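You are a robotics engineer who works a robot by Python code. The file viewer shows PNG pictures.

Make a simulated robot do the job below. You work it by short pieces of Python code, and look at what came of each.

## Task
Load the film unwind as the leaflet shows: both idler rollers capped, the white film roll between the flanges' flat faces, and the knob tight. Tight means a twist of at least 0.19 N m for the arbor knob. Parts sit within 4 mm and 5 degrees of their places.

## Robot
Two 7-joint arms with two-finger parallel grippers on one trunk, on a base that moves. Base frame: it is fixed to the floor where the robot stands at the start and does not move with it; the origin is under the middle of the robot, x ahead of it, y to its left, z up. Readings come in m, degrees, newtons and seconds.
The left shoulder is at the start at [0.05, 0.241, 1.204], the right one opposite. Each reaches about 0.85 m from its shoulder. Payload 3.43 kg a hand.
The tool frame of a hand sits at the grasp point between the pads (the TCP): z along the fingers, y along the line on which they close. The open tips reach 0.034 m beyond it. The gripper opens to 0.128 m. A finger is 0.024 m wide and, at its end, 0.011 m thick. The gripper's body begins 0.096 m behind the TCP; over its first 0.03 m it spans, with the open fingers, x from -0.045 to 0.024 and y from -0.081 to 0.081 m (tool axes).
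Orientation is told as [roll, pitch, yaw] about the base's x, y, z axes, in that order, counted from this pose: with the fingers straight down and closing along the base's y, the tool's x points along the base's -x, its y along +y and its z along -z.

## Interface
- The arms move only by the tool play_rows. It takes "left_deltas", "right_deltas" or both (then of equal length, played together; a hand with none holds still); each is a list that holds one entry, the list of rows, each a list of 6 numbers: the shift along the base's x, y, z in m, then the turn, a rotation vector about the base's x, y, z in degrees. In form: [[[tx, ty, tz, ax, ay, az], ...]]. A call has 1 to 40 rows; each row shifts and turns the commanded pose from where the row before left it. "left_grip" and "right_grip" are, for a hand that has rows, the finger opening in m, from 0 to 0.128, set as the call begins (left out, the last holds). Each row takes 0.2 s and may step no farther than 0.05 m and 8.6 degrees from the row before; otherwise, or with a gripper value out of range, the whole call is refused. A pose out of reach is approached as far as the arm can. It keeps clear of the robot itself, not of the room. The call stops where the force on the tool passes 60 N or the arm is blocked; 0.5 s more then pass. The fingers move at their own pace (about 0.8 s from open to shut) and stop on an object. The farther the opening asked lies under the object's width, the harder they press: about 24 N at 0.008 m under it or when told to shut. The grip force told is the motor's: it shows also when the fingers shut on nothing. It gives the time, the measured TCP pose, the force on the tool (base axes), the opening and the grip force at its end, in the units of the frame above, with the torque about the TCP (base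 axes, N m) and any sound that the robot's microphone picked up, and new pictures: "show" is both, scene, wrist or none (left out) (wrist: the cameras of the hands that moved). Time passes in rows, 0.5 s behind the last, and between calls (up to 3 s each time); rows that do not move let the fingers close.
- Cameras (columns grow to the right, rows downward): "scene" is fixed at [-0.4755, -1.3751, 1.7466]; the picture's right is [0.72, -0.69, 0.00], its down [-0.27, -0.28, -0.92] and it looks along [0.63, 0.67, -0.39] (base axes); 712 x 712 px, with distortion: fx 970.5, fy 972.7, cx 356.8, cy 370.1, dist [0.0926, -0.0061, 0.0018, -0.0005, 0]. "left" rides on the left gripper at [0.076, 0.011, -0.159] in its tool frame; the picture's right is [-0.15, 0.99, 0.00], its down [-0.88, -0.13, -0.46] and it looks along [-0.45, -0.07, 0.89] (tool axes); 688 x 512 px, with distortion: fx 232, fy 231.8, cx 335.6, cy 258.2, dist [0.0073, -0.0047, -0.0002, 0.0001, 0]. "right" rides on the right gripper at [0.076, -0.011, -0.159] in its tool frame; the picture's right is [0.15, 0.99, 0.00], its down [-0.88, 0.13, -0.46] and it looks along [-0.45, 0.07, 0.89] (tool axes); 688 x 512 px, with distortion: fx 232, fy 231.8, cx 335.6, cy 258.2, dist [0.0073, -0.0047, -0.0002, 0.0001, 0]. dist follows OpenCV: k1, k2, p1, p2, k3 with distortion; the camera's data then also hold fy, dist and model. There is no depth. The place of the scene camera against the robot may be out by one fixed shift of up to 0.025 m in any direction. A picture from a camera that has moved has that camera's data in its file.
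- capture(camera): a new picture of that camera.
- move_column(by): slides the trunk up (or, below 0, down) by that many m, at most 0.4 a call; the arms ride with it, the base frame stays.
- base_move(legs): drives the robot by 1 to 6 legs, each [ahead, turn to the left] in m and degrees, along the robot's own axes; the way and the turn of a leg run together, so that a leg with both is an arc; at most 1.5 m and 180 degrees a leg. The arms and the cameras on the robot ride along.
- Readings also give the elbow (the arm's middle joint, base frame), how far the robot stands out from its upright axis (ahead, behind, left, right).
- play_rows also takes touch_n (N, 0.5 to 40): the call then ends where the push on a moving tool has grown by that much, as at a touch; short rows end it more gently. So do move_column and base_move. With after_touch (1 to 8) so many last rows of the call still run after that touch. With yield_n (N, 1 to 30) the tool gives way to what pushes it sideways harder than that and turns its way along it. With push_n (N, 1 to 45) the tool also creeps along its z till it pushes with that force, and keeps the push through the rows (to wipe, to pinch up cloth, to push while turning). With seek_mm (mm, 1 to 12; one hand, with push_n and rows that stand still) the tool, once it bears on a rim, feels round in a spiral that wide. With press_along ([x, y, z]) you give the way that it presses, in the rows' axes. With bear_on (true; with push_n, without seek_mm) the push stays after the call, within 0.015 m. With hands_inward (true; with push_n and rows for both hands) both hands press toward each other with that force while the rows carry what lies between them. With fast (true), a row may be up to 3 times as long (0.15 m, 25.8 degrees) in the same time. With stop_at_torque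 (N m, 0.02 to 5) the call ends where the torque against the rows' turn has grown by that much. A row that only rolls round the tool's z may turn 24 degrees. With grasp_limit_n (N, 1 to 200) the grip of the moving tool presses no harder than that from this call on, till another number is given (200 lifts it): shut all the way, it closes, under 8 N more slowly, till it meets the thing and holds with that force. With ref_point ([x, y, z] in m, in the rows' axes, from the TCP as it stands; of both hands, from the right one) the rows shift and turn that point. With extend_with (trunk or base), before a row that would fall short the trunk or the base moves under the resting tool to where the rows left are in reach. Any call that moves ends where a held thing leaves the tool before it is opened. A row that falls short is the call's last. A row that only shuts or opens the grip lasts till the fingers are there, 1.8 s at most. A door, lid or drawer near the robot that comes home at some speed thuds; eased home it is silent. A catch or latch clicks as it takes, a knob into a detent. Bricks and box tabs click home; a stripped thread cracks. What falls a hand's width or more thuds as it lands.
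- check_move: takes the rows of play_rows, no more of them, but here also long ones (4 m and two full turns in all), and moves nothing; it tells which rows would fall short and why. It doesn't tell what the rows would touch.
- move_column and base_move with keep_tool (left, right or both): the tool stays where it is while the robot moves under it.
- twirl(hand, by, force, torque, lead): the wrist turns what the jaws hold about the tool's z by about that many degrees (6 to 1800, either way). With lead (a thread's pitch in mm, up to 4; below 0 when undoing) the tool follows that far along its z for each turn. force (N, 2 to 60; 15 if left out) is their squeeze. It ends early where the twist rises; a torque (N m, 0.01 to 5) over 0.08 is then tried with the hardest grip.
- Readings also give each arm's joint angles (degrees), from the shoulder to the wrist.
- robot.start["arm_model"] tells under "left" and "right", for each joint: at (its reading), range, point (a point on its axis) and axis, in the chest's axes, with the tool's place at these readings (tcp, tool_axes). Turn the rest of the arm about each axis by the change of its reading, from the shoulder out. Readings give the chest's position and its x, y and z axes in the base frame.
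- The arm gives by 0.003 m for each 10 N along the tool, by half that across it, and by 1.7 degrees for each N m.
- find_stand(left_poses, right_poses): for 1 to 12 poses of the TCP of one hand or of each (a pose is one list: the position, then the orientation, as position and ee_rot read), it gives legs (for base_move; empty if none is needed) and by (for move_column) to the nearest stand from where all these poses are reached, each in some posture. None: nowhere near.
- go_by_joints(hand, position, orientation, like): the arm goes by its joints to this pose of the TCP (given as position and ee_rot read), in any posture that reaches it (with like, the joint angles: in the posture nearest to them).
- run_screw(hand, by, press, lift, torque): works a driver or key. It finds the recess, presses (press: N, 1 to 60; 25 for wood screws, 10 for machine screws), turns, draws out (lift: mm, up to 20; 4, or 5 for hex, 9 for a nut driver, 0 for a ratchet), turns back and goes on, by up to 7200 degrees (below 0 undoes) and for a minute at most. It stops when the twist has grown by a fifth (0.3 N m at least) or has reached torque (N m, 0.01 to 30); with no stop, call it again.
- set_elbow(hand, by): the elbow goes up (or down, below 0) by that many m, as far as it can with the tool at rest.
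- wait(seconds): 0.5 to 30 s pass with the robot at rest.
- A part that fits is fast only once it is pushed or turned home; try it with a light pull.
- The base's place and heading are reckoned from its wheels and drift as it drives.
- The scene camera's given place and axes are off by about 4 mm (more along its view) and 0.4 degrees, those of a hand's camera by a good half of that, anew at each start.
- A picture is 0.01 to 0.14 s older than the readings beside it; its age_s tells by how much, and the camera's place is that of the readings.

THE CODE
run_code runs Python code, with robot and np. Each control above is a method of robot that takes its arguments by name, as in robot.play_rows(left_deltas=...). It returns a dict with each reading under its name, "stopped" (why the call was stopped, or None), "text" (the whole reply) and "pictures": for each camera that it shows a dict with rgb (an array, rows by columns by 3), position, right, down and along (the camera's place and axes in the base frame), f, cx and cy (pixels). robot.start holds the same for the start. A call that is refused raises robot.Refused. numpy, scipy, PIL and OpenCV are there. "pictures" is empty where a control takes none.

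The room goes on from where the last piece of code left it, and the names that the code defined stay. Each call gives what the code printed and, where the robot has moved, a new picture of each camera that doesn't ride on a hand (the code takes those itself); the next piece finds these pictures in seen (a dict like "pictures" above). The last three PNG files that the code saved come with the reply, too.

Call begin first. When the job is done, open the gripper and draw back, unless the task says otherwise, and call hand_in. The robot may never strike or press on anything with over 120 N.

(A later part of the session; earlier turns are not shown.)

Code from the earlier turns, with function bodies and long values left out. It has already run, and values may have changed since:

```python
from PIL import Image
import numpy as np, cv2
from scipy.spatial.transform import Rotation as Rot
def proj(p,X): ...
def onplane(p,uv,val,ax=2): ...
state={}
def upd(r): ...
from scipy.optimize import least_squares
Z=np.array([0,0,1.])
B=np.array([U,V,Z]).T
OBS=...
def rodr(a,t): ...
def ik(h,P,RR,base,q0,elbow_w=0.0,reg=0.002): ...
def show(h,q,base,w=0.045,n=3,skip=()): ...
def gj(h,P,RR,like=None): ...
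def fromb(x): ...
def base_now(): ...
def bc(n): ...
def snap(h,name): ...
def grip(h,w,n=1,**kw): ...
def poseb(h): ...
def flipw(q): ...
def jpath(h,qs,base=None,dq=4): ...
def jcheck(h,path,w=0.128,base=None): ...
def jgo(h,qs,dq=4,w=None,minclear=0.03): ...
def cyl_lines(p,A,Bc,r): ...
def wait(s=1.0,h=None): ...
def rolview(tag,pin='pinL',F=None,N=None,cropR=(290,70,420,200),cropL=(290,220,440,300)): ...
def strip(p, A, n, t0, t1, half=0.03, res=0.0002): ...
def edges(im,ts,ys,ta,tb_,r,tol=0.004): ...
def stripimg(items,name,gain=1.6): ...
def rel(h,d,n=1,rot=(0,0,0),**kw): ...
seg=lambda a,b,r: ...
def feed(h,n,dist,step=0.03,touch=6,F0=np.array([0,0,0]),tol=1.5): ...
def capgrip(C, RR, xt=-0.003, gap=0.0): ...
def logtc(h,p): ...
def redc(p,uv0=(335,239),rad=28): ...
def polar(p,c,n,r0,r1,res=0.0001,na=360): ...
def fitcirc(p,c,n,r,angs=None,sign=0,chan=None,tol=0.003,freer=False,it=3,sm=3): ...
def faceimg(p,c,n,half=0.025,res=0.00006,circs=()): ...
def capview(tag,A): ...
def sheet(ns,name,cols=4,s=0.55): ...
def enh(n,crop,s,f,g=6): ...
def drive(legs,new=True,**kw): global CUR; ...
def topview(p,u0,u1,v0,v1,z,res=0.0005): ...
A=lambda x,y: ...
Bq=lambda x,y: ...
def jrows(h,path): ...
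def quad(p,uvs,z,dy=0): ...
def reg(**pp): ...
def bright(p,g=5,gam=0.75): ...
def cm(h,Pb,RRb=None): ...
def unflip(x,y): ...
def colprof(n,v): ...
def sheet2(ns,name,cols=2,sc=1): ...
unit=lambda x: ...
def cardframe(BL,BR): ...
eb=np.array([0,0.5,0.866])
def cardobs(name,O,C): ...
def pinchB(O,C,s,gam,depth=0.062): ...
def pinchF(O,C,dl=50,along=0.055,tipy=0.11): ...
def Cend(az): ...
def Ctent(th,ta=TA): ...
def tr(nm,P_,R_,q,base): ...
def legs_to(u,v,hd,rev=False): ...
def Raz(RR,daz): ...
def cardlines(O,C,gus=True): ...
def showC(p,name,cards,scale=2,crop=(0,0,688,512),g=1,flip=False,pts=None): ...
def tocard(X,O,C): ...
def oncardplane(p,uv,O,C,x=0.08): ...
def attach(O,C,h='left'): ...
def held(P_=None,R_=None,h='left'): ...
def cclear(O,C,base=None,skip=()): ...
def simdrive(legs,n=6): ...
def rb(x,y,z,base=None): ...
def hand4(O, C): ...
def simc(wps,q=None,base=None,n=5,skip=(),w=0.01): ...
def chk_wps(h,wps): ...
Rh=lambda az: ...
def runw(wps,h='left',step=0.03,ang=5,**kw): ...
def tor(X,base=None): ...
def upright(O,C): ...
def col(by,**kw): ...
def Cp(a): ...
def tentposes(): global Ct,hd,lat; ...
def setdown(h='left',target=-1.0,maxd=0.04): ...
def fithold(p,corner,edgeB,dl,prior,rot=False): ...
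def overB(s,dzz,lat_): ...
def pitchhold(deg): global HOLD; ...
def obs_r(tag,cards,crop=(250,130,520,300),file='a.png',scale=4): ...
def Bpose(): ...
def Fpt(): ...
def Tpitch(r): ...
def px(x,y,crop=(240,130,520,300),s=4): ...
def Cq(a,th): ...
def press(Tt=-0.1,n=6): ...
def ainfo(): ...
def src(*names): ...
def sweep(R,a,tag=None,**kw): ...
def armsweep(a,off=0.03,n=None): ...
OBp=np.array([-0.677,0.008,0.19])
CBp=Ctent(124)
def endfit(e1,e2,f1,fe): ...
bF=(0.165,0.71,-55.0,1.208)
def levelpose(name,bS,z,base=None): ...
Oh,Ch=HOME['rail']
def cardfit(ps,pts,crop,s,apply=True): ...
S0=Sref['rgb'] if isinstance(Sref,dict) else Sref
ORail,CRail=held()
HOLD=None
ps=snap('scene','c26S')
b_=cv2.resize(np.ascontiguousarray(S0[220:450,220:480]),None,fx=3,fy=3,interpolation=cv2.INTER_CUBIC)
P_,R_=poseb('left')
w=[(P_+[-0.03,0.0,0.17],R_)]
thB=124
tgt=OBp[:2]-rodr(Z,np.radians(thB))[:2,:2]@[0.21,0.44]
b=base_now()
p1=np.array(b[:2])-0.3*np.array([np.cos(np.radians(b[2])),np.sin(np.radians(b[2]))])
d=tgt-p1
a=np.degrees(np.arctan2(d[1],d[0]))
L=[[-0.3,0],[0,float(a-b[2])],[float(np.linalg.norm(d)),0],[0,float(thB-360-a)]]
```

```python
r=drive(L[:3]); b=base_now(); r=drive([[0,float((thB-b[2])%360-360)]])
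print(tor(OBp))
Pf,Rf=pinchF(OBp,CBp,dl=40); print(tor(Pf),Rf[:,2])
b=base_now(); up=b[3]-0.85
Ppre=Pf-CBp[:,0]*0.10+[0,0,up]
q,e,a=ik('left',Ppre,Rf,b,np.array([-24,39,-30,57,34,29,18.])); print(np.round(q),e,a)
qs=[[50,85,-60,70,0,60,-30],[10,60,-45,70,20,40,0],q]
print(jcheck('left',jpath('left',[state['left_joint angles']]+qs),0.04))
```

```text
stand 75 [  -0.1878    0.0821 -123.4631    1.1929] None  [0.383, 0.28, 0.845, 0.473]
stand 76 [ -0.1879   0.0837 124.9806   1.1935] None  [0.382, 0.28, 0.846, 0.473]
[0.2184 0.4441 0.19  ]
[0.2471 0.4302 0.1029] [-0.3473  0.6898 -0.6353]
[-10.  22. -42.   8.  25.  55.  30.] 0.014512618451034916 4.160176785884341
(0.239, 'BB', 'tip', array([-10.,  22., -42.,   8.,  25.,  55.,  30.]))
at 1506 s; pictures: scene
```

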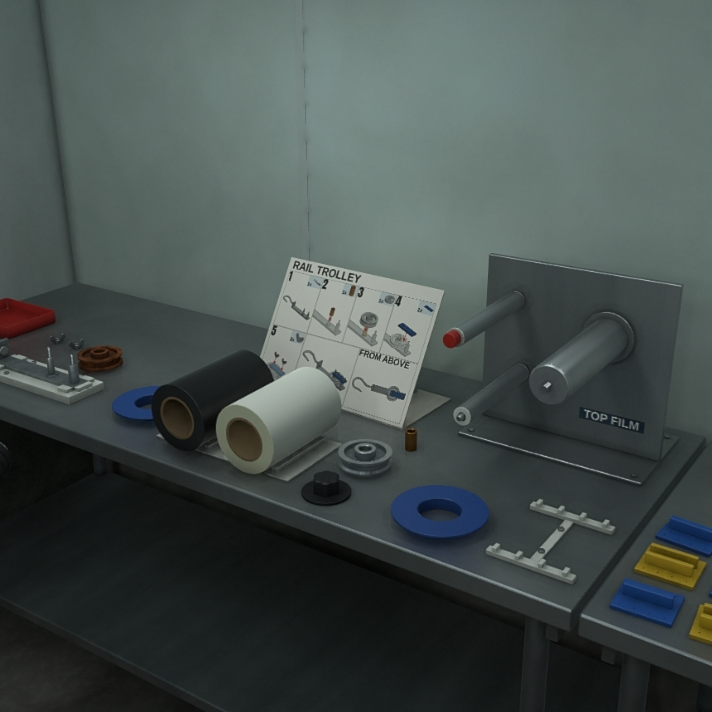

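```python
b=base_now(); bl=(b[0],b[1],b[2],0.835)
for dl,ty in [(50,0.11),(50,0.095),(40,0.088)]:
    Pf,Rf=pinchF(OBp,CBp,dl=dl,tipy=ty)
    Ppre=Pf-CBp[:,0]*0.09+[0,0,0.02]
    q,e,a=ik('left',Ppre,Rf,bl,np.array([-24,39,-30,57,34,29,18.])); print(dl,ty,np.round(q),round(e,4),round(a,1))
    simc([(Pf-CBp[:,0]*0.04,Rf),(Pf,Rf)],q=q,base=bl,w=0.03)
show('right',np.array(state['right_joint angles']),bl,0.03); print(tor(poseb('right')[0]))
```

```text
50 0.11 [-24.  39. -38.  47.  31.  31.  25.] 0.0 0.0
[-0.663  0.009  0.107] card ('', 9) arm ('BF', 0.012) e 0.0 [-13.  35. -45.  36.  27.  31.  32.] elb [-0.53 -0.14  0.58]
[-0.685  0.043  0.107] card ('', 9) arm ('BB', 0.005) e 0.0 [ -7.  35. -47.  35.  26.  28.  35.] elb [-0.54 -0.13  0.57]
50 0.095 [-28.  41. -36.  54.  33.  29.  23.] 0.0 0.0
[-0.664  0.008  0.122] card ('', 9) arm ('BF', 0.012) e 0.0 [-17.  39. -42.  45.  30.  28.  29.] elb [-0.53 -0.17  0.59]
[-0.687  0.041  0.122] card ('', 9) arm ('BB', 0.001) e 0.0 [-11.  39. -45.  44.  28.  25.  32.] elb [-0.55 -0.15  0.59]
40 0.088 [-25.  34. -35.  39.  30.  46.  24.] 0.0 0.0
[-0.662  0.004  0.125] card ('', 9) arm ('BF', 0.012) e 0.0 [-13.  30. -40.  27.  27.  46.  29.] elb [-0.51 -0.14  0.57]
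[-0.685  0.038  0.125] card ('', 9) arm ('BB', 0.003) e 0.0 [ -9.  31. -41.  28.  26.  42.  30.] elb [-0.52 -0.12  0.56]
   [ -39.    8.   17.   86.   23.  -39. -141.] elb [0.1254 0.1463 0.5859] [('floor', 0.116, 'tip'), ('table', 0.304, 'elbow'), ('shelf', 0.314, 'body')]
[ 0.1252 -0.3982  0.5128]
at 1506 s; pictures: none, as the robot has not moved
```

```python
r=robot.set_elbow(hand='right',by=0.06); upd(r); print(state['right_joint angles'])
Pf,Rf=pinchF(OBp,CBp); Ppre=Pf-CBp[:,0]*0.09+[0,0,0.02]
b=base_now(); up=b[3]-0.835
q,e,a=ik('left',Ppre+[0,0,up],Rf,b,np.array([-24,39,-38,47,31,31,25.])); print(np.round(q),e,a)
r=gj('left',fromb(Ppre+[0,0,up]),B@Rf,like=q)
r=grip('left',0.028,n=3,quiet=True)
r=col(0.95-base_now()[3])
pl=snap('left','c27L'); showC(pl,'a.png',[(OBp,CBp)],scale=2,g=1.3,flip=True)
```

```text
[-34.7, 45.5, -29.2, 86.1, 3.1, -27.9, -69.2]
[-24.  39. -38.  47.  31.  31.  25.] 1.0030970537353628e-07 5.6881474969686154e-05
left p [-0.6189, -0.1246, 0.4861] rot [-11.5, -39.7, 143.0] F [0.0, 0.3, -1.0] T [0.01, 0.01, 0.0] w 0.04 gf 0.0 J [-23.6, 39.0, -39.5, 47.1, 32.4, 31.6, 24.8]
  | stops so far: 2
col [ -0.1881   0.0829 125.009    0.9502]
at 1516 s; pictures: scene, a.png
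```

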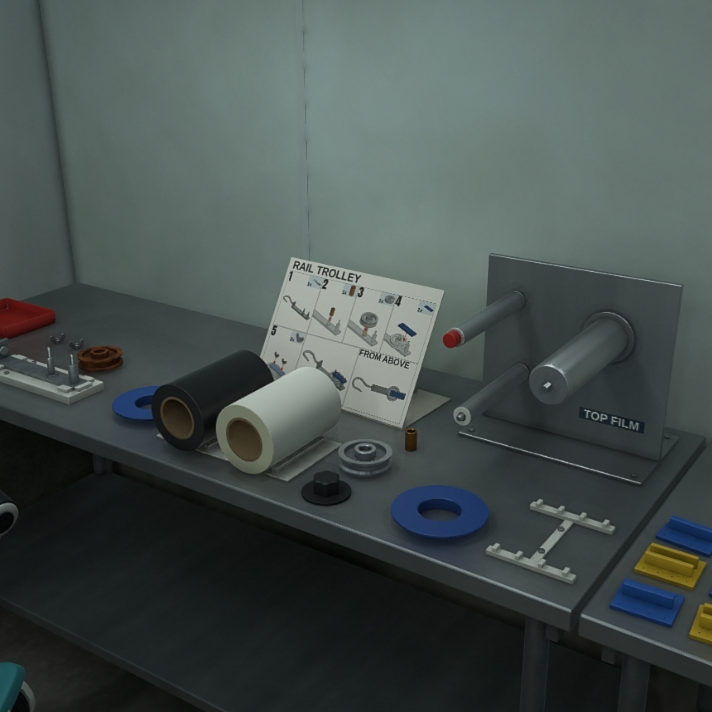

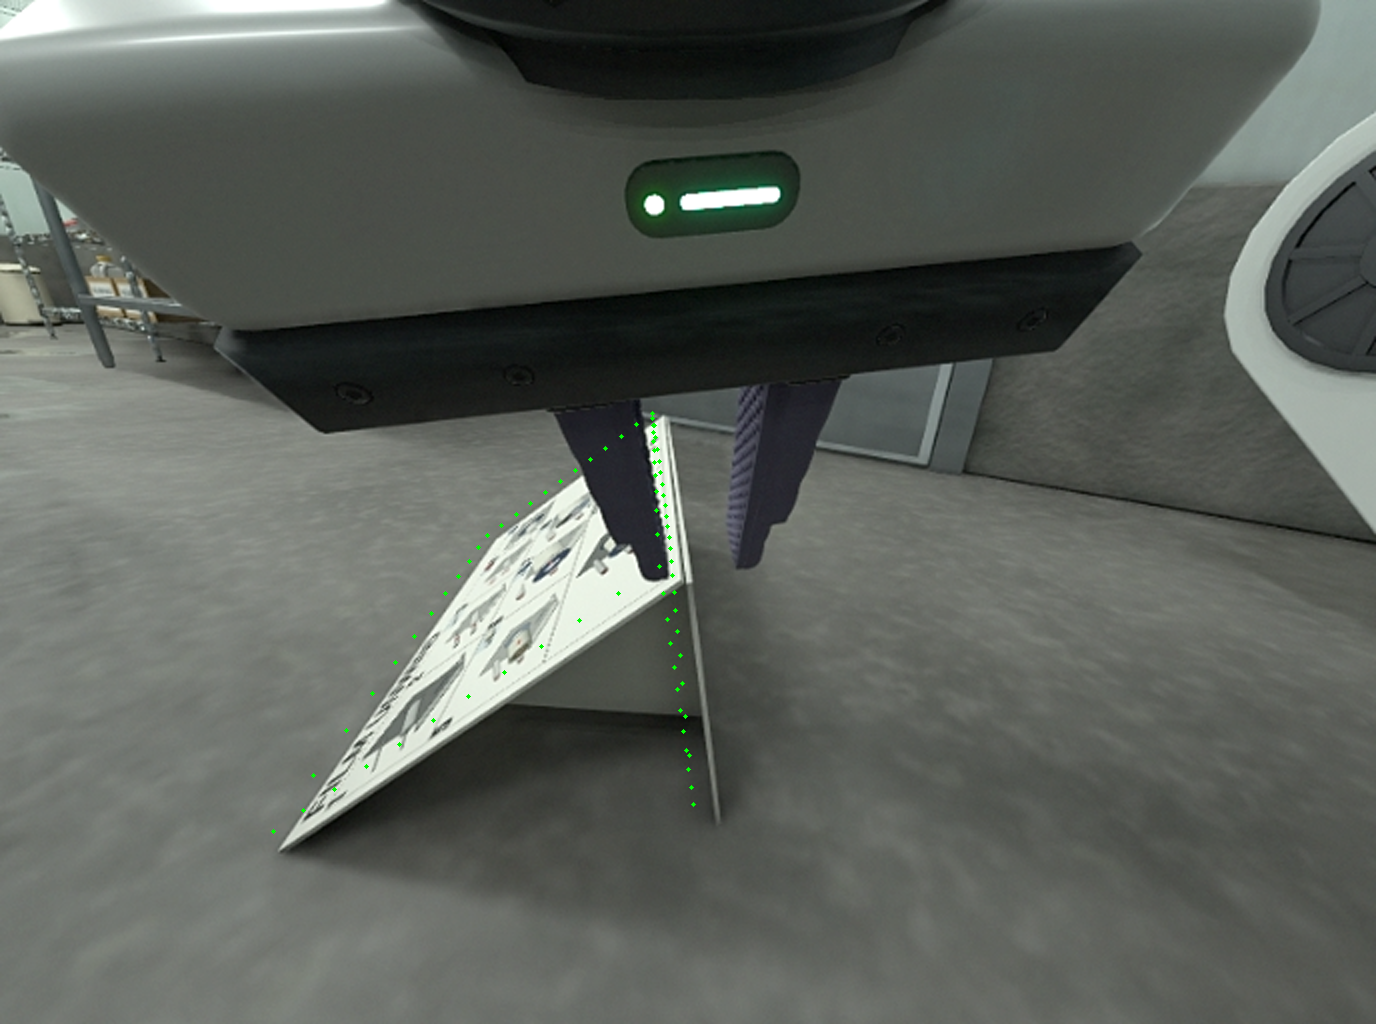

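```python
def tentfit(p,pts,O0,th0,z=0.1885):
    L_={'ap':np.zeros(3),'fl':np.array([0,0.19,0]),'bd':0.3*eb,'far':np.array([0.42,0,0])}
    def res(x):
        O=np.array([x[0],x[1],z]); C=Ctent(x[2]); return np.concatenate([proj(p,O+C@L_[k])[0]-unflip(*v) for k,v in pts.items()])
    s=least_squares(res,[O0[0],O0[1],th0]); print(s.x,np.round(s.fun,1)); return np.array([s.x[0],s.x[1],z]),Ctent(s.x[2])
OBp,CBp=tentfit(bc('c27L'),dict(ap=(688,580),fl=(718,824),bd=(280,851),far=(665,418)),OBp,124); cardobs('B',OBp,CBp); print(tor(OBp))
Pf,Rf=pinchF(OBp,CBp); Ppre=Pf-CBp[:,0]*0.09+[0,0,0.01]
r=runw([(Ppre+[0,0,base_now()[3]-0.835],Rf)],step=0.015)
r=col(0.835-base_now()[3],touch_n=4); print(poseb('left')[0],Ppre)
pl=snap('left','c28L'); showC(pl,'a.png',[(OBp,CBp)],scale=2,g=1.3,flip=True)
```

```text
[ -0.6576   0.0043 123.7553] [ 0.6 -0.9  0.9 -0.1 -1.7 -0.8  0.5  0.9]
[0.205  0.4297 0.1885]
   [-23.  35. -39.  42.  29.  34.  26.] elb [-0.5025 -0.1829  0.7044] [('BB', 0.034, 'tip'), ('BF', 0.035, 'tip')]
col [ -0.1886   0.0843 125.009    0.8357]  
[-0.6153 -0.0373  0.1132] [-0.6154 -0.0359  0.1155]
at 1525 s; pictures: scene, a.png
```

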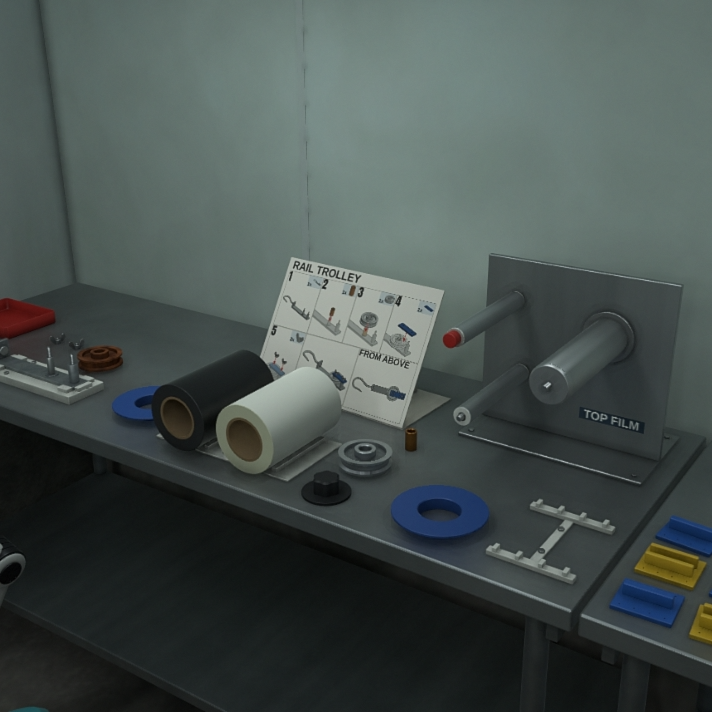

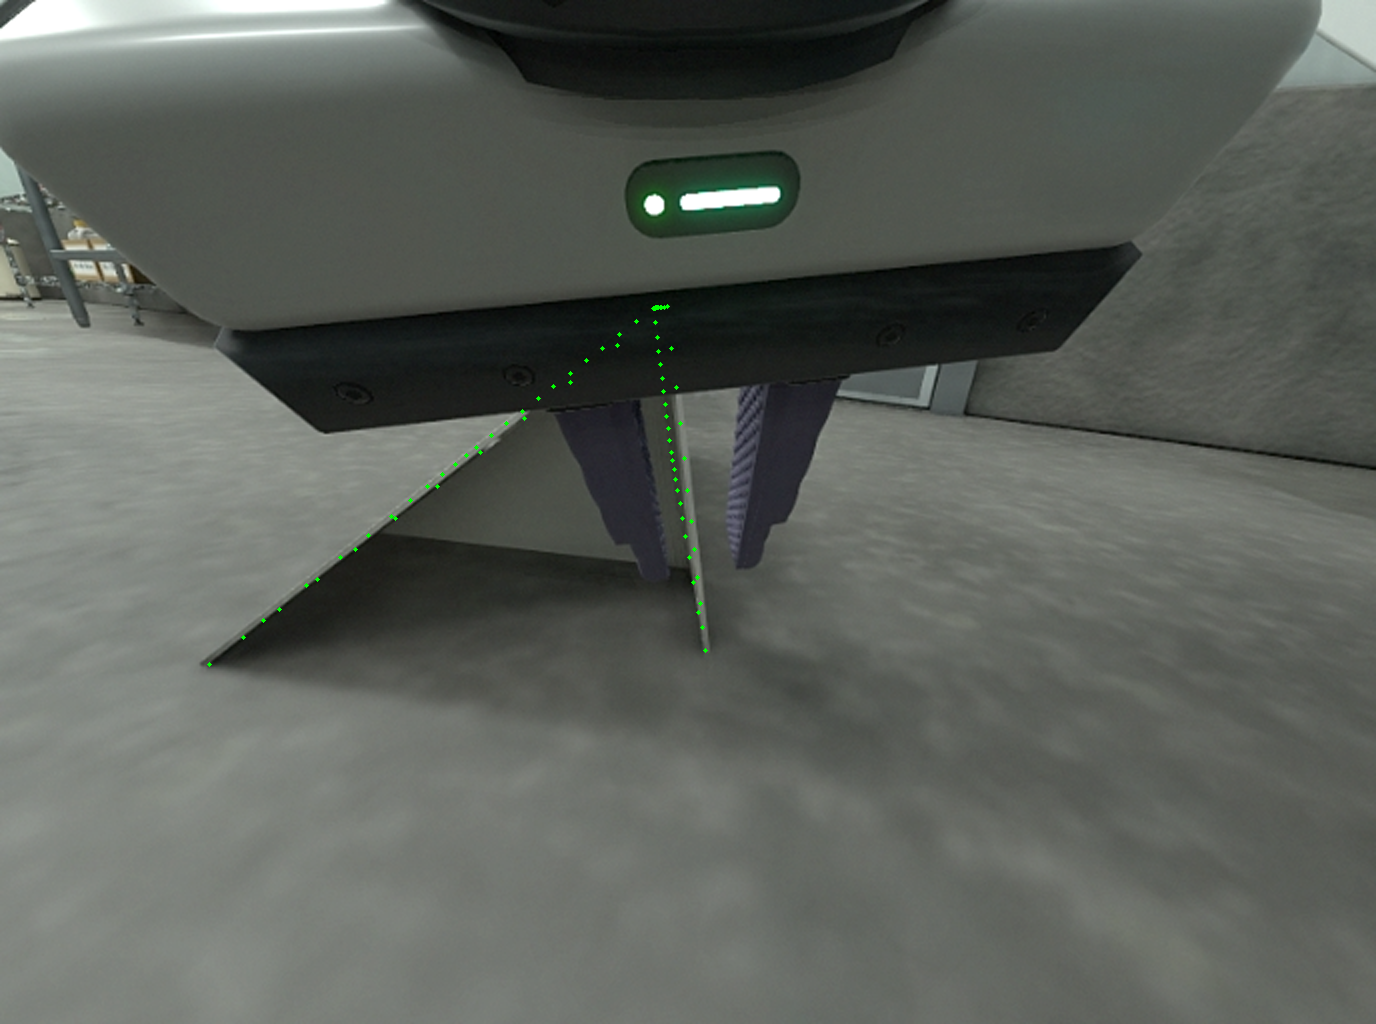

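```python
chk_wps('left',[(Pf,Rf)])
r=rel('left',Pf-poseb('left')[0],20,touch_n=2.5)
if not r.get('stopped'):
    r=grip('left',0.0,n=6,quiet=True); r=wait(0.5,'left')
    HOLD=attach(OBp,CBp); print(HOLD[0])
    for k in ['BB','BF']: OBS.pop(k)
    r=col(0.04); r=wait(0.5,'left'); print(Tpitch(r))
    r=col(0.19); r=wait(0.5,'left'); ainfo()
pl=snap('left','c29L'); showC(pl,'a.png',[held()],scale=2,g=1.3,flip=True)
```

```text
every row is in reach
left P [-0.6648  0.0368  0.1055] F [-0.2  0.6 -0.7] T [0.01 0.03 0.03] w 0.0277  
left P [-0.6648  0.0368  0.1056] F [0.1  0.17 0.84] T [0.5   0.346 0.03 ] w 0.0029 gf 23.9 
[-0.0297 -0.0007 -0.0843]
col [ -0.1872   0.0836 125.009    0.8753]  
left P [-0.6633  0.0385  0.1453] F [ 0.38  0.01 -3.25] T [-0.255 -0.397 -0.01 ] w 0.0029 gf 23.5 
0.43316274881762284
col [ -0.1885   0.082  125.009    1.0642]  
left P [-0.6642  0.0381  0.3361] F [-0.17 -0.05 -2.62] T [-0.289 -0.41   0.02 ] w 0.0029 gf 23.8 
O [-0.657   0.0059  0.4191] az 123.92 far z 0.4176 board edge z 0.2316 flap edge z 0.2313 [0.207 0.427 0.419]
at 1537 s; pictures: scene, a.png
```

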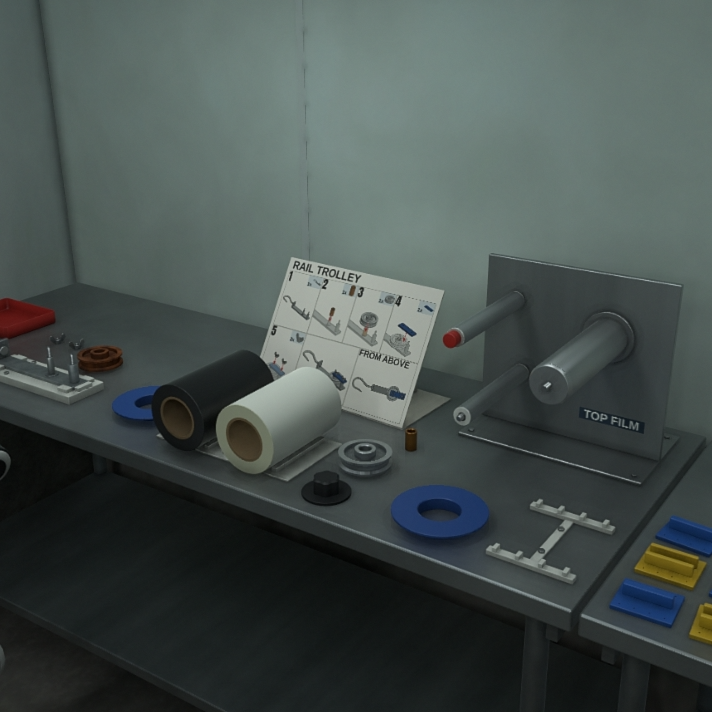

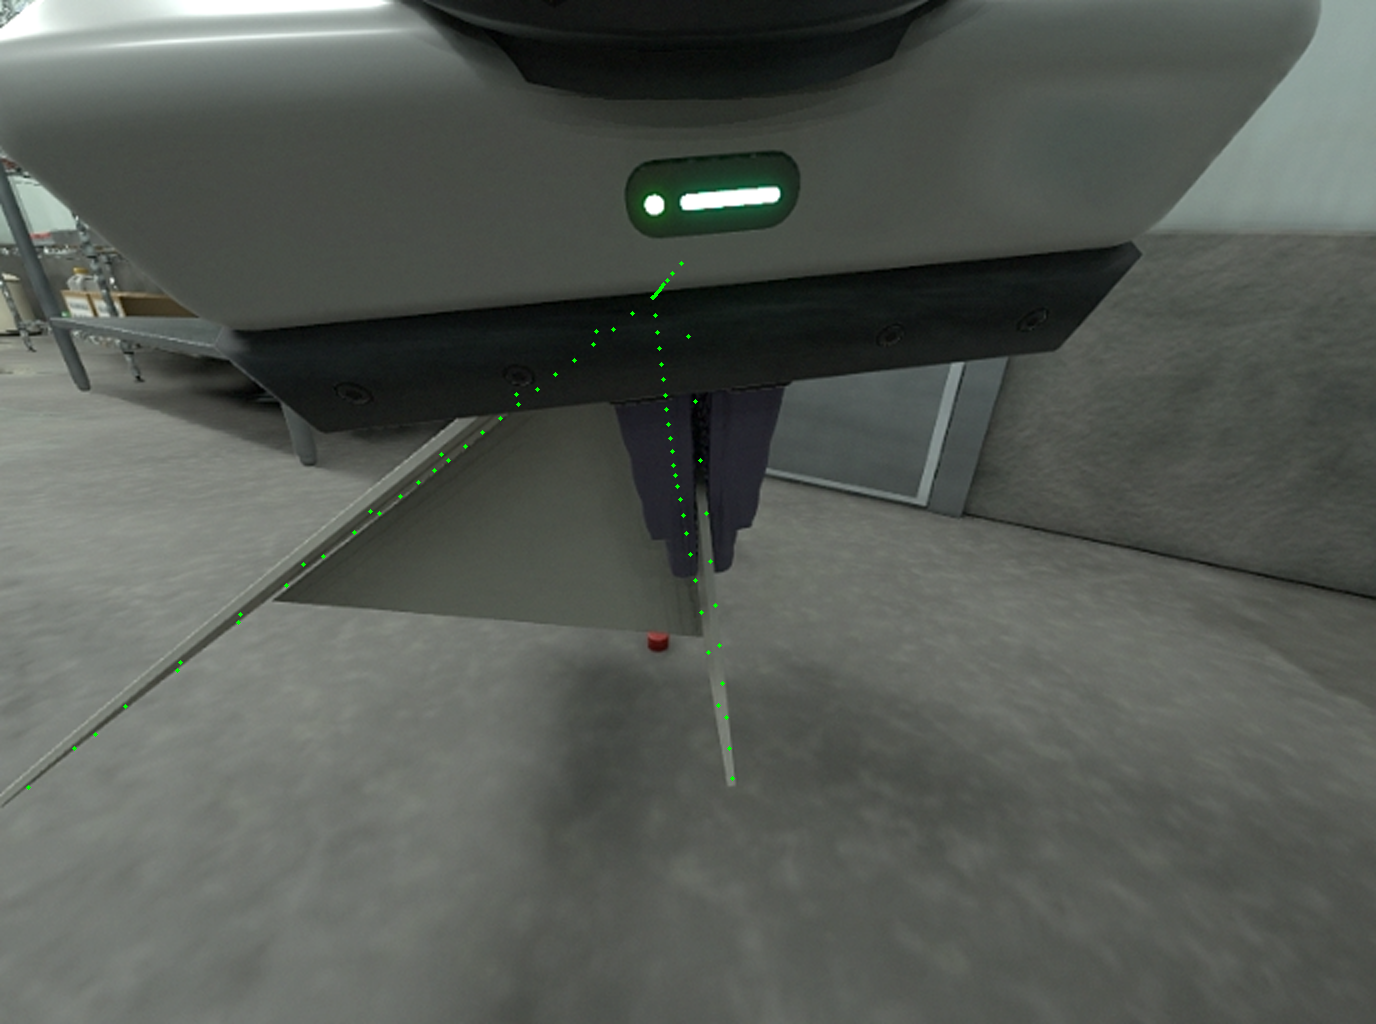

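```python
CAPF=onplane(bc('c29L'),unflip(658,642),0.009); print('cap',CAPF,tor(CAPF))
tentposes()
wps2=[hand4(rb(*x),Cp(a)) for a,x in [(0,(0.21,0.435,0.46)),(22,(0.23,0.46,0.50)),(45,(0.22,0.46,0.55)),(68,(0.2,0.45,0.55)),(85,(0.17,0.42,0.54))]]
simc(wps2); chk_wps('left',wps2)
r=runw(wps2,step=0.02,ang=4); r=wait(0.6,'left')
pl=snap('left','c30L'); showC(pl,'a.png',[held()],scale=2,g=1.2,flip=True)
```

```text
cap [-0.845   0.3086  0.009 ] [0.5623 0.4078 0.009 ]
[-0.673  0.037  0.377] card ('body', 0.158) arm ('floor', 0.308) e 0.0 [-21.  42. -35.  59.  33.  17.  24.] elb [-0.54 -0.19  0.84]
[-0.686  0.012  0.412] card ('body', 0.166) arm ('floor', 0.347) e 0.0 [-10.  63. -54.  77.  50.  -8.  30.] elb [-0.62 -0.18  0.91]
[-0.66  -0.025  0.469] card ('floor', 0.12) arm ('floor', 0.385) e 0.0 [ -1.  73. -60.  91.  72. -35.  22.] elb [-0.66 -0.18  0.96]
[-0.624 -0.059  0.49 ] card ('floor', 0.09) arm ('floor', 0.437) e 0.0 [  6.  69. -61.  86.  80. -63.  19.] elb [-0.66 -0.16  0.94]
[-0.574 -0.078  0.502] card ('floor', 0.09) arm ('floor', 0.457) e 0.0 [ 10.  62. -64.  82.  82. -80.  22.] elb [-0.65 -0.14  0.91]
every row is in reach
   [-21.  42. -35.  59.  34.  18.  23.] elb [-0.5384 -0.1868  0.8366] [('floor', 0.342, 'tip'), ('cut', 0.527, 'elbow')]
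   [ -5.  65. -63.  78.  35.  -5.  50.] elb [-0.6342 -0.1727  0.9159] [('floor', 0.377, 'tip'), ('cut', 0.473, 'elbow')]
   [  30.   75. -100.   90.   76.  -26.   26.] elb [-0.6829 -0.1429  0.978 ] [('floor', 0.432, 'tip'), ('cut', 0.462, 'elbow')]
   [ 34.  70. -99.  85.  90. -53.  19.] elb [-0.6865 -0.1217  0.9619] [('floor', 0.452, 'tip'), ('cut', 0.475, 'elbow')]
   [  34.   64. -100.   81.   95.  -68.   21.] elb [-0.6829 -0.0991  0.9353] [('floor', 0.471, 'tip'), ('cut', 0.494, 'elbow')]
left P [-0.5767 -0.0796  0.502 ] F [ 0.02 -0.33 -2.42] T [ 0.097 -0.173 -0.01 ] w 0.0029 gf 24.4
at 1547 s; pictures: scene, a.png
```

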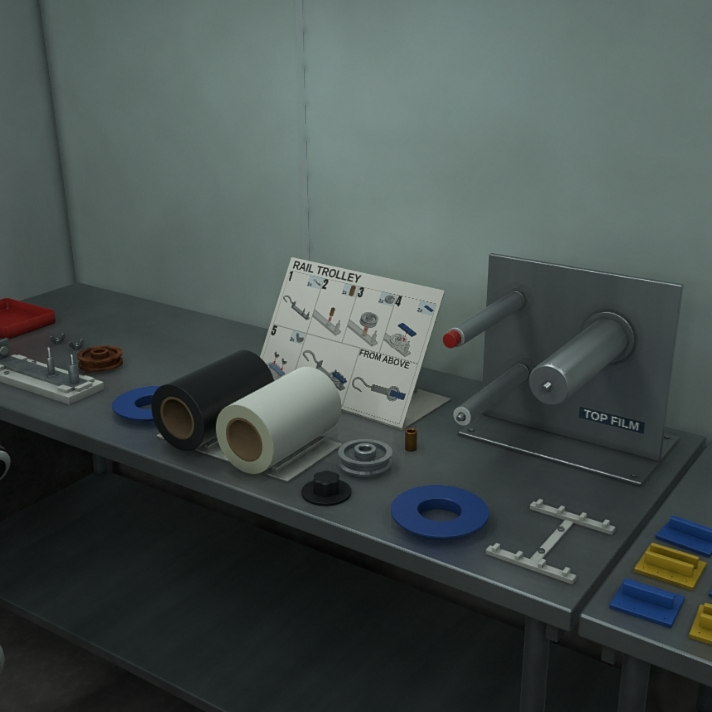

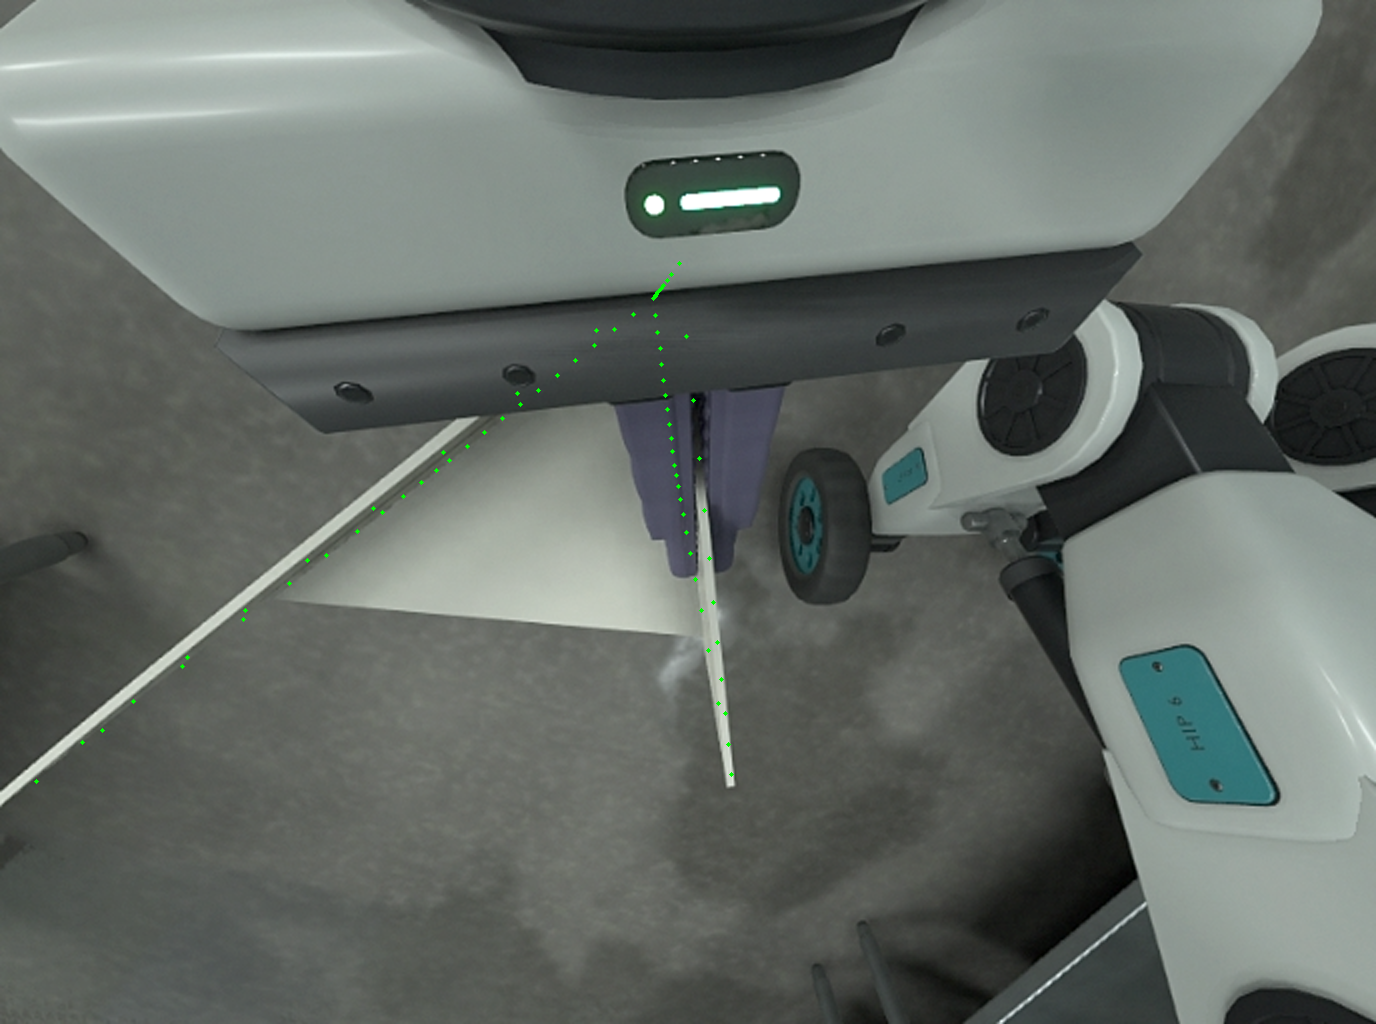

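```python
O_,C_=held(); Ou,Cu=upright(O_,C_)
w=[hand4(rb(0.18,0.44,0.50),Cu),hand4(rb(0.18,0.44,0.445),Cu)]
simc(w); r=runw(w,step=0.015,ang=3); r=wait(0.5,'left')
r=setdown(); print(held()[0],tor(held()[0]),np.round(held()[1][2],3))
```

```text
[-0.594 -0.082  0.469] card ('floor', 0.08) arm ('floor', 0.438) e 0.0 [ 32.  53. -99.  61. 101. -73.  12.] elb [-0.67 -0.06  0.89]
[-0.594 -0.082  0.414] card ('floor', 0.025) arm ('floor', 0.383) e 0.0 [ 27.  40. -97.  37. 104. -73.   1.] elb [-0.63 -0.03  0.84]
   [ 32.  54. -99.  64. 100. -73.  13.] elb [-0.6695 -0.0678  0.8971] [('floor', 0.441, 'tip'), ('cut', 0.527, 'elbow')]
   [ 26.  39. -96.  37. 103. -73.   1.] elb [-0.6256 -0.0283  0.8387] [('floor', 0.383, 'tip'), ('cut', 0.555, 'body')]
left P [-0.5946 -0.0837  0.413 ] F [-0.16 -0.21 -2.85] T [ 0.15  -0.164  0.01 ] w 0.0029 gf 24.1 
left P [-0.5915 -0.0844  0.3887] F [ 0.3 -0.6 -2.9] T [ 0.15 -0.12 -0.02] w 0.0029  
left P [-0.5918 -0.0843  0.3887] F [ 0.11  0.25 -2.71] T [ 0.148 -0.173  0.03 ] w 0.0029 gf 24.0 
left P [-0.5894 -0.0828  0.3894] F [-0.3 -0.  -2.9] T [ 0.14 -0.12 -0.02] w 0.0029  
left P [-0.589  -0.083   0.3892] F [-0.13 -0.19 -2.54] T [ 0.154 -0.144 -0.01 ] w 0.0029 gf 24.2 
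left P [-0.59   -0.0842  0.3889] F [-0.3  0.5 -2.1] T [ 0.12 -0.03 -0.04] w 0.0029  
left P [-0.5899 -0.0842  0.3888] F [-0.32  0.08 -2.07] T [ 0.109 -0.114  0.01 ] w 0.0029 gf 24.1 
left P [-0.5899 -0.0825  0.3876] F [ 0.3  0.4 -1. ] T [ 0.06 -0.02 -0.03] w 0.0029  
left P [-0.5898 -0.0826  0.3876] F [ 0.15  0.76 -1.01] T [ 0.019 -0.055  0.   ] w 0.0029 gf 24.1 
left P [-0.5901 -0.0832  0.3872] F [0.6 0.3 3.5] T [0.36 0.19 0.03] w 0.0029  
left P [-0.5901 -0.0832  0.3872] F [0.71 0.23 1.67] T [0.09  0.043 0.01 ] w 0.0029 gf 24.3 
[-0.6482 -0.0228  0.4181] [0.1767 0.4381 0.4181] [-1.     0.002  0.001]
at 1560 s; pictures: scene
```

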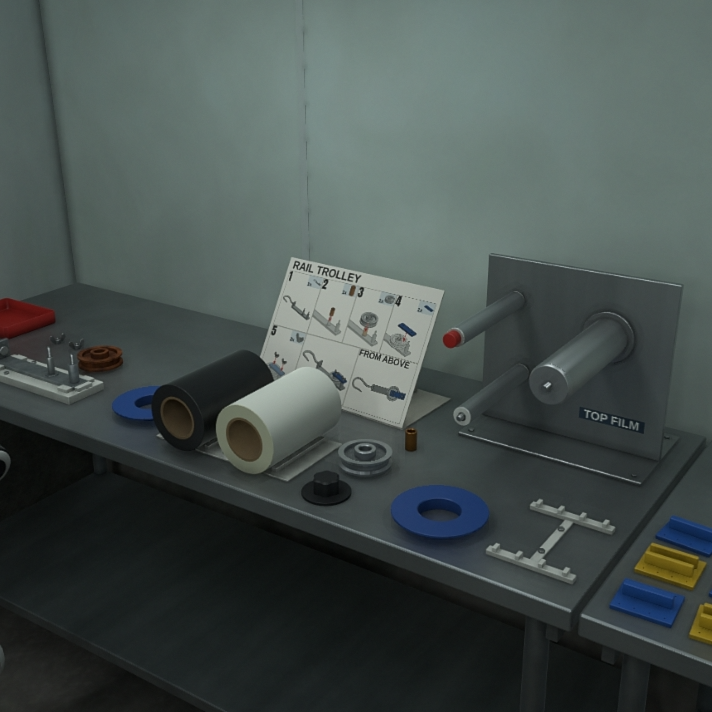

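```python
OA,CA=upright(*held()); OA[2]=0.421
r=grip('left',0.04,n=4,quiet=True); r=wait(0.6,'left'); HOLD=None
cardobs('A',OA,CA)
P_,R_=poseb('left'); Pb_,Rb_=pinchB(OA,CA,0.16,80)
simc([(P_+[0,0,0.10],R_)],w=0.04)
r=runw([(P_+[0,0,0.10],R_)],step=0.02); r=col(0.08)
q,e,a=ik('left',Pb_+[0,0,0.17],Rb_,base_now(),np.array([12,85,-103,79,27,15,13.])); print(np.round(q),e,a)
jc=jcheck('left',jpath('left',[state['left_joint angles'],q]),0.04); print(jc)
if jc[0]>0.04:
    r=gj('left',fromb(Pb_+[0,0,0.17]),B@Rb_,like=q)
    r=col(-0.08)
pl=snap('left','c31L'); showC(pl,'a.png',[(OA,CA)],scale=2,g=1.3,flip=True)
```

```text
left P [-0.5901 -0.0831  0.3872] F [-0.11 -0.04  0.22] T [0.022 0.006 0.02 ] w 0.04 gf 0.1 
[-0.59  -0.083  0.487] card ('', 9) arm ('AB', 0.014) e 0.0 [ 24.  57. -84.  68.  92. -78.  15.] elb [-0.66 -0.09  0.9 ]
   [ 24.  57. -84.  68.  92. -78.  15.] elb [-0.6619 -0.0928  0.8971] [('AF', 0.037, 'tip'), ('AB', 0.071, 'finger')]
col [ -0.1891   0.0837 125.009    1.1424]  
[   9.   84. -101.   79.   33.   16.    8.] 2.8761410805246613e-06 0.002277382736540006
(0.05, 'AB', 'tip', array([ 17.,  70., -92.,  73.,  65., -35.,  12.]))
left p [-0.6457, -0.2843, 0.5616] rot [0.0, -9.9, 85.8] F [0.8, -0.3, 0.2] T [0.0, -0.02, 0.01] w 0.04 gf 0.1 J [14.1, 83.5, -106.6, 77.8, 33.4, 16.1, 7.9]
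  | stops so far: 2
col [ -0.1876   0.0842 125.009    1.0648]
at 1569 s; pictures: scene, a.png
```

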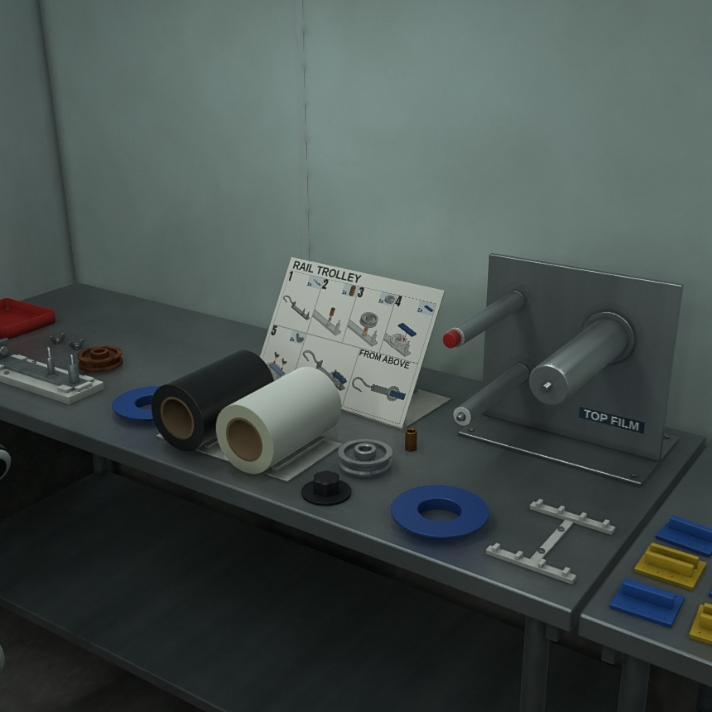

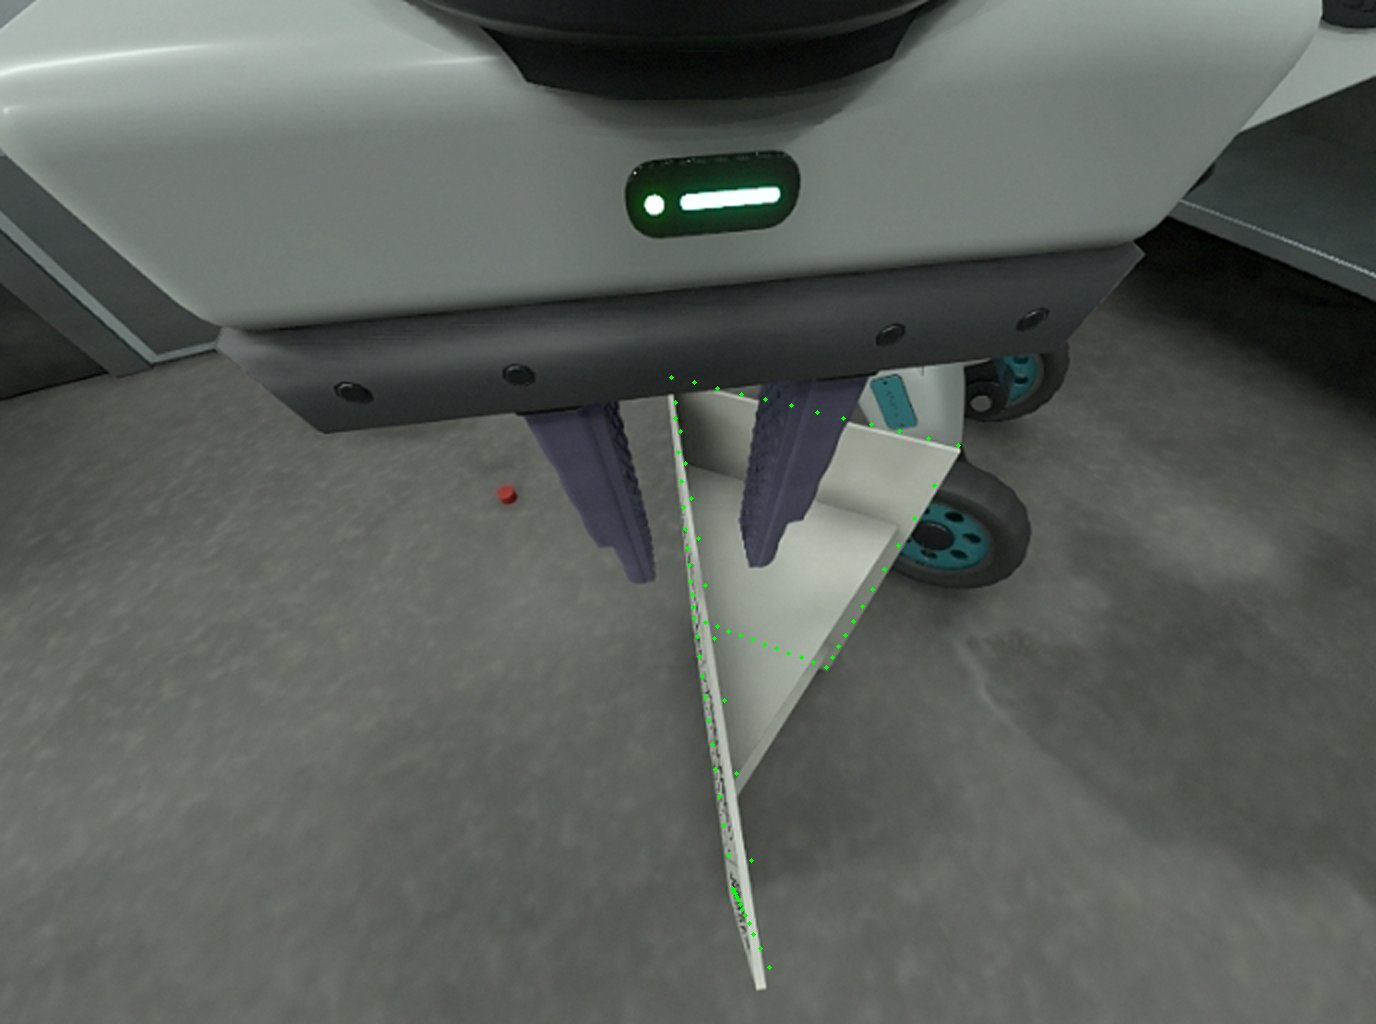

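```python
p=bc('c31L'); print('cap',onplane(p,unflip(507,494),0.009))
e1=onplane(p,unflip(671,398),0.421); e2=onplane(p,unflip(761,988),0.421); fe=onplane(p,unflip(958,450),0.421); f1=onplane(p,unflip(720,392),0.421)
OA,CA=endfit(e1,e2,f1,fe); cardobs('A',OA,CA)
Pb_,Rb_=pinchB(OA,CA,0.16,80)
r=runw([(Pb_+[0,0,0.08],Rb_)],step=0.015)
r=rel('left',Pb_-poseb('left')[0],16,touch_n=3)
if not r.get('stopped'):
    r=grip('left',0.0,n=6,quiet=True); r=wait(0.5,'left')
    HOLD=attach(OA,CA); print(HOLD[0])
    for k in ['AB','AF']: OBS.pop(k)
    r=col(0.14); r=wait(0.5,'left')
    tentposes()
    Pl,Rl=levelpose('film',bF,1.24)
    wpsU=[(rb(0.12,0.6,0.58),Rh(171)),(rb(0.33,0.62,0.8),Rh(110)),(rb(0.45,0.6,0.95),Rh(50))]
    Ra=wpsU[-1][1]; rv=Rot.from_matrix(Rl@Ra.T).as_rotvec()
    wpsU+=[(rb(0.47,0.6,1.1),Rot.from_rotvec(rv/2).as_matrix()@Ra),(Pl,Rl)]
    simc(wpsU); chk_wps('left',wpsU)
pl=snap('left','c32L'); showC(pl,'a.png',[held()],scale=2,g=1.3,flip=True)
```

```text
cap [-0.8518  0.3142  0.009 ]
O [-0.6509 -0.0244  0.421 ] board len 0.30193181640502187 flap len 0.19117745364902194 angle 59.89952889108212
   [  12.   81. -105.   75.   34.   17.    8.] elb [-0.6673 -0.1802  0.9992] [('AB', 0.022, 'tip'), ('AF', 0.111, 'tip')]
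left P [-0.697  -0.1835  0.3929] F [ 0.7 -0.2  0.4] T [-0.   -0.02  0.01] w 0.04  
left P [-0.6969 -0.1836  0.3929] F [ 0.28 -0.03  0.  ] T [-0.02  -0.047 -0.01 ] w 0.0029 gf 24.2 
[-0.1681 -0.0005  0.0011]
col [ -0.1875   0.0839 125.009    1.2032]  
left P [-0.6965 -0.1842  0.5324] F [-0.14 -0.19 -2.96] T [-0.107  0.124  0.   ] w 0.0029 gf 23.8 
[-0.748 -0.162  0.58 ] card ('floor', 0.148) arm ('cut', 0.324) e 0.0 [  28.   70. -121.   55.   15.   28.   17.] elb [-0.67 -0.14  1.09]
[-0.885 -0.001  0.8  ] card ('body', 0.192) arm ('cut', 0.35) e 0.0 [  90.   79. -127.   64.  -66.   66.   27.] elb [-0.7  -0.12  1.19]
[-0.937  0.108  0.95 ] card ('body', 0.272) arm ('cut', 0.507) e 0.0 [ 105.   62. -122.   53.  -77.   88.  -22.] elb [-0.72 -0.04  1.23]
[-0.949  0.125  1.1  ] card ('body', 0.378) arm ('cut', 0.552) e 0.0 [ 117.   77. -107.   48.  -56.   91.  -38.] elb [-0.7  -0.12  1.24]
[-0.907  0.128  1.24 ] card ('body', 0.344) arm ('cut', 0.505) e 0.0 [ 121.   94. -102.   61.  -23.   81.  -42.] elb [-0.67 -0.19  1.2 ]
every row is in reach
at 1579 s; pictures: scene, a.png
```

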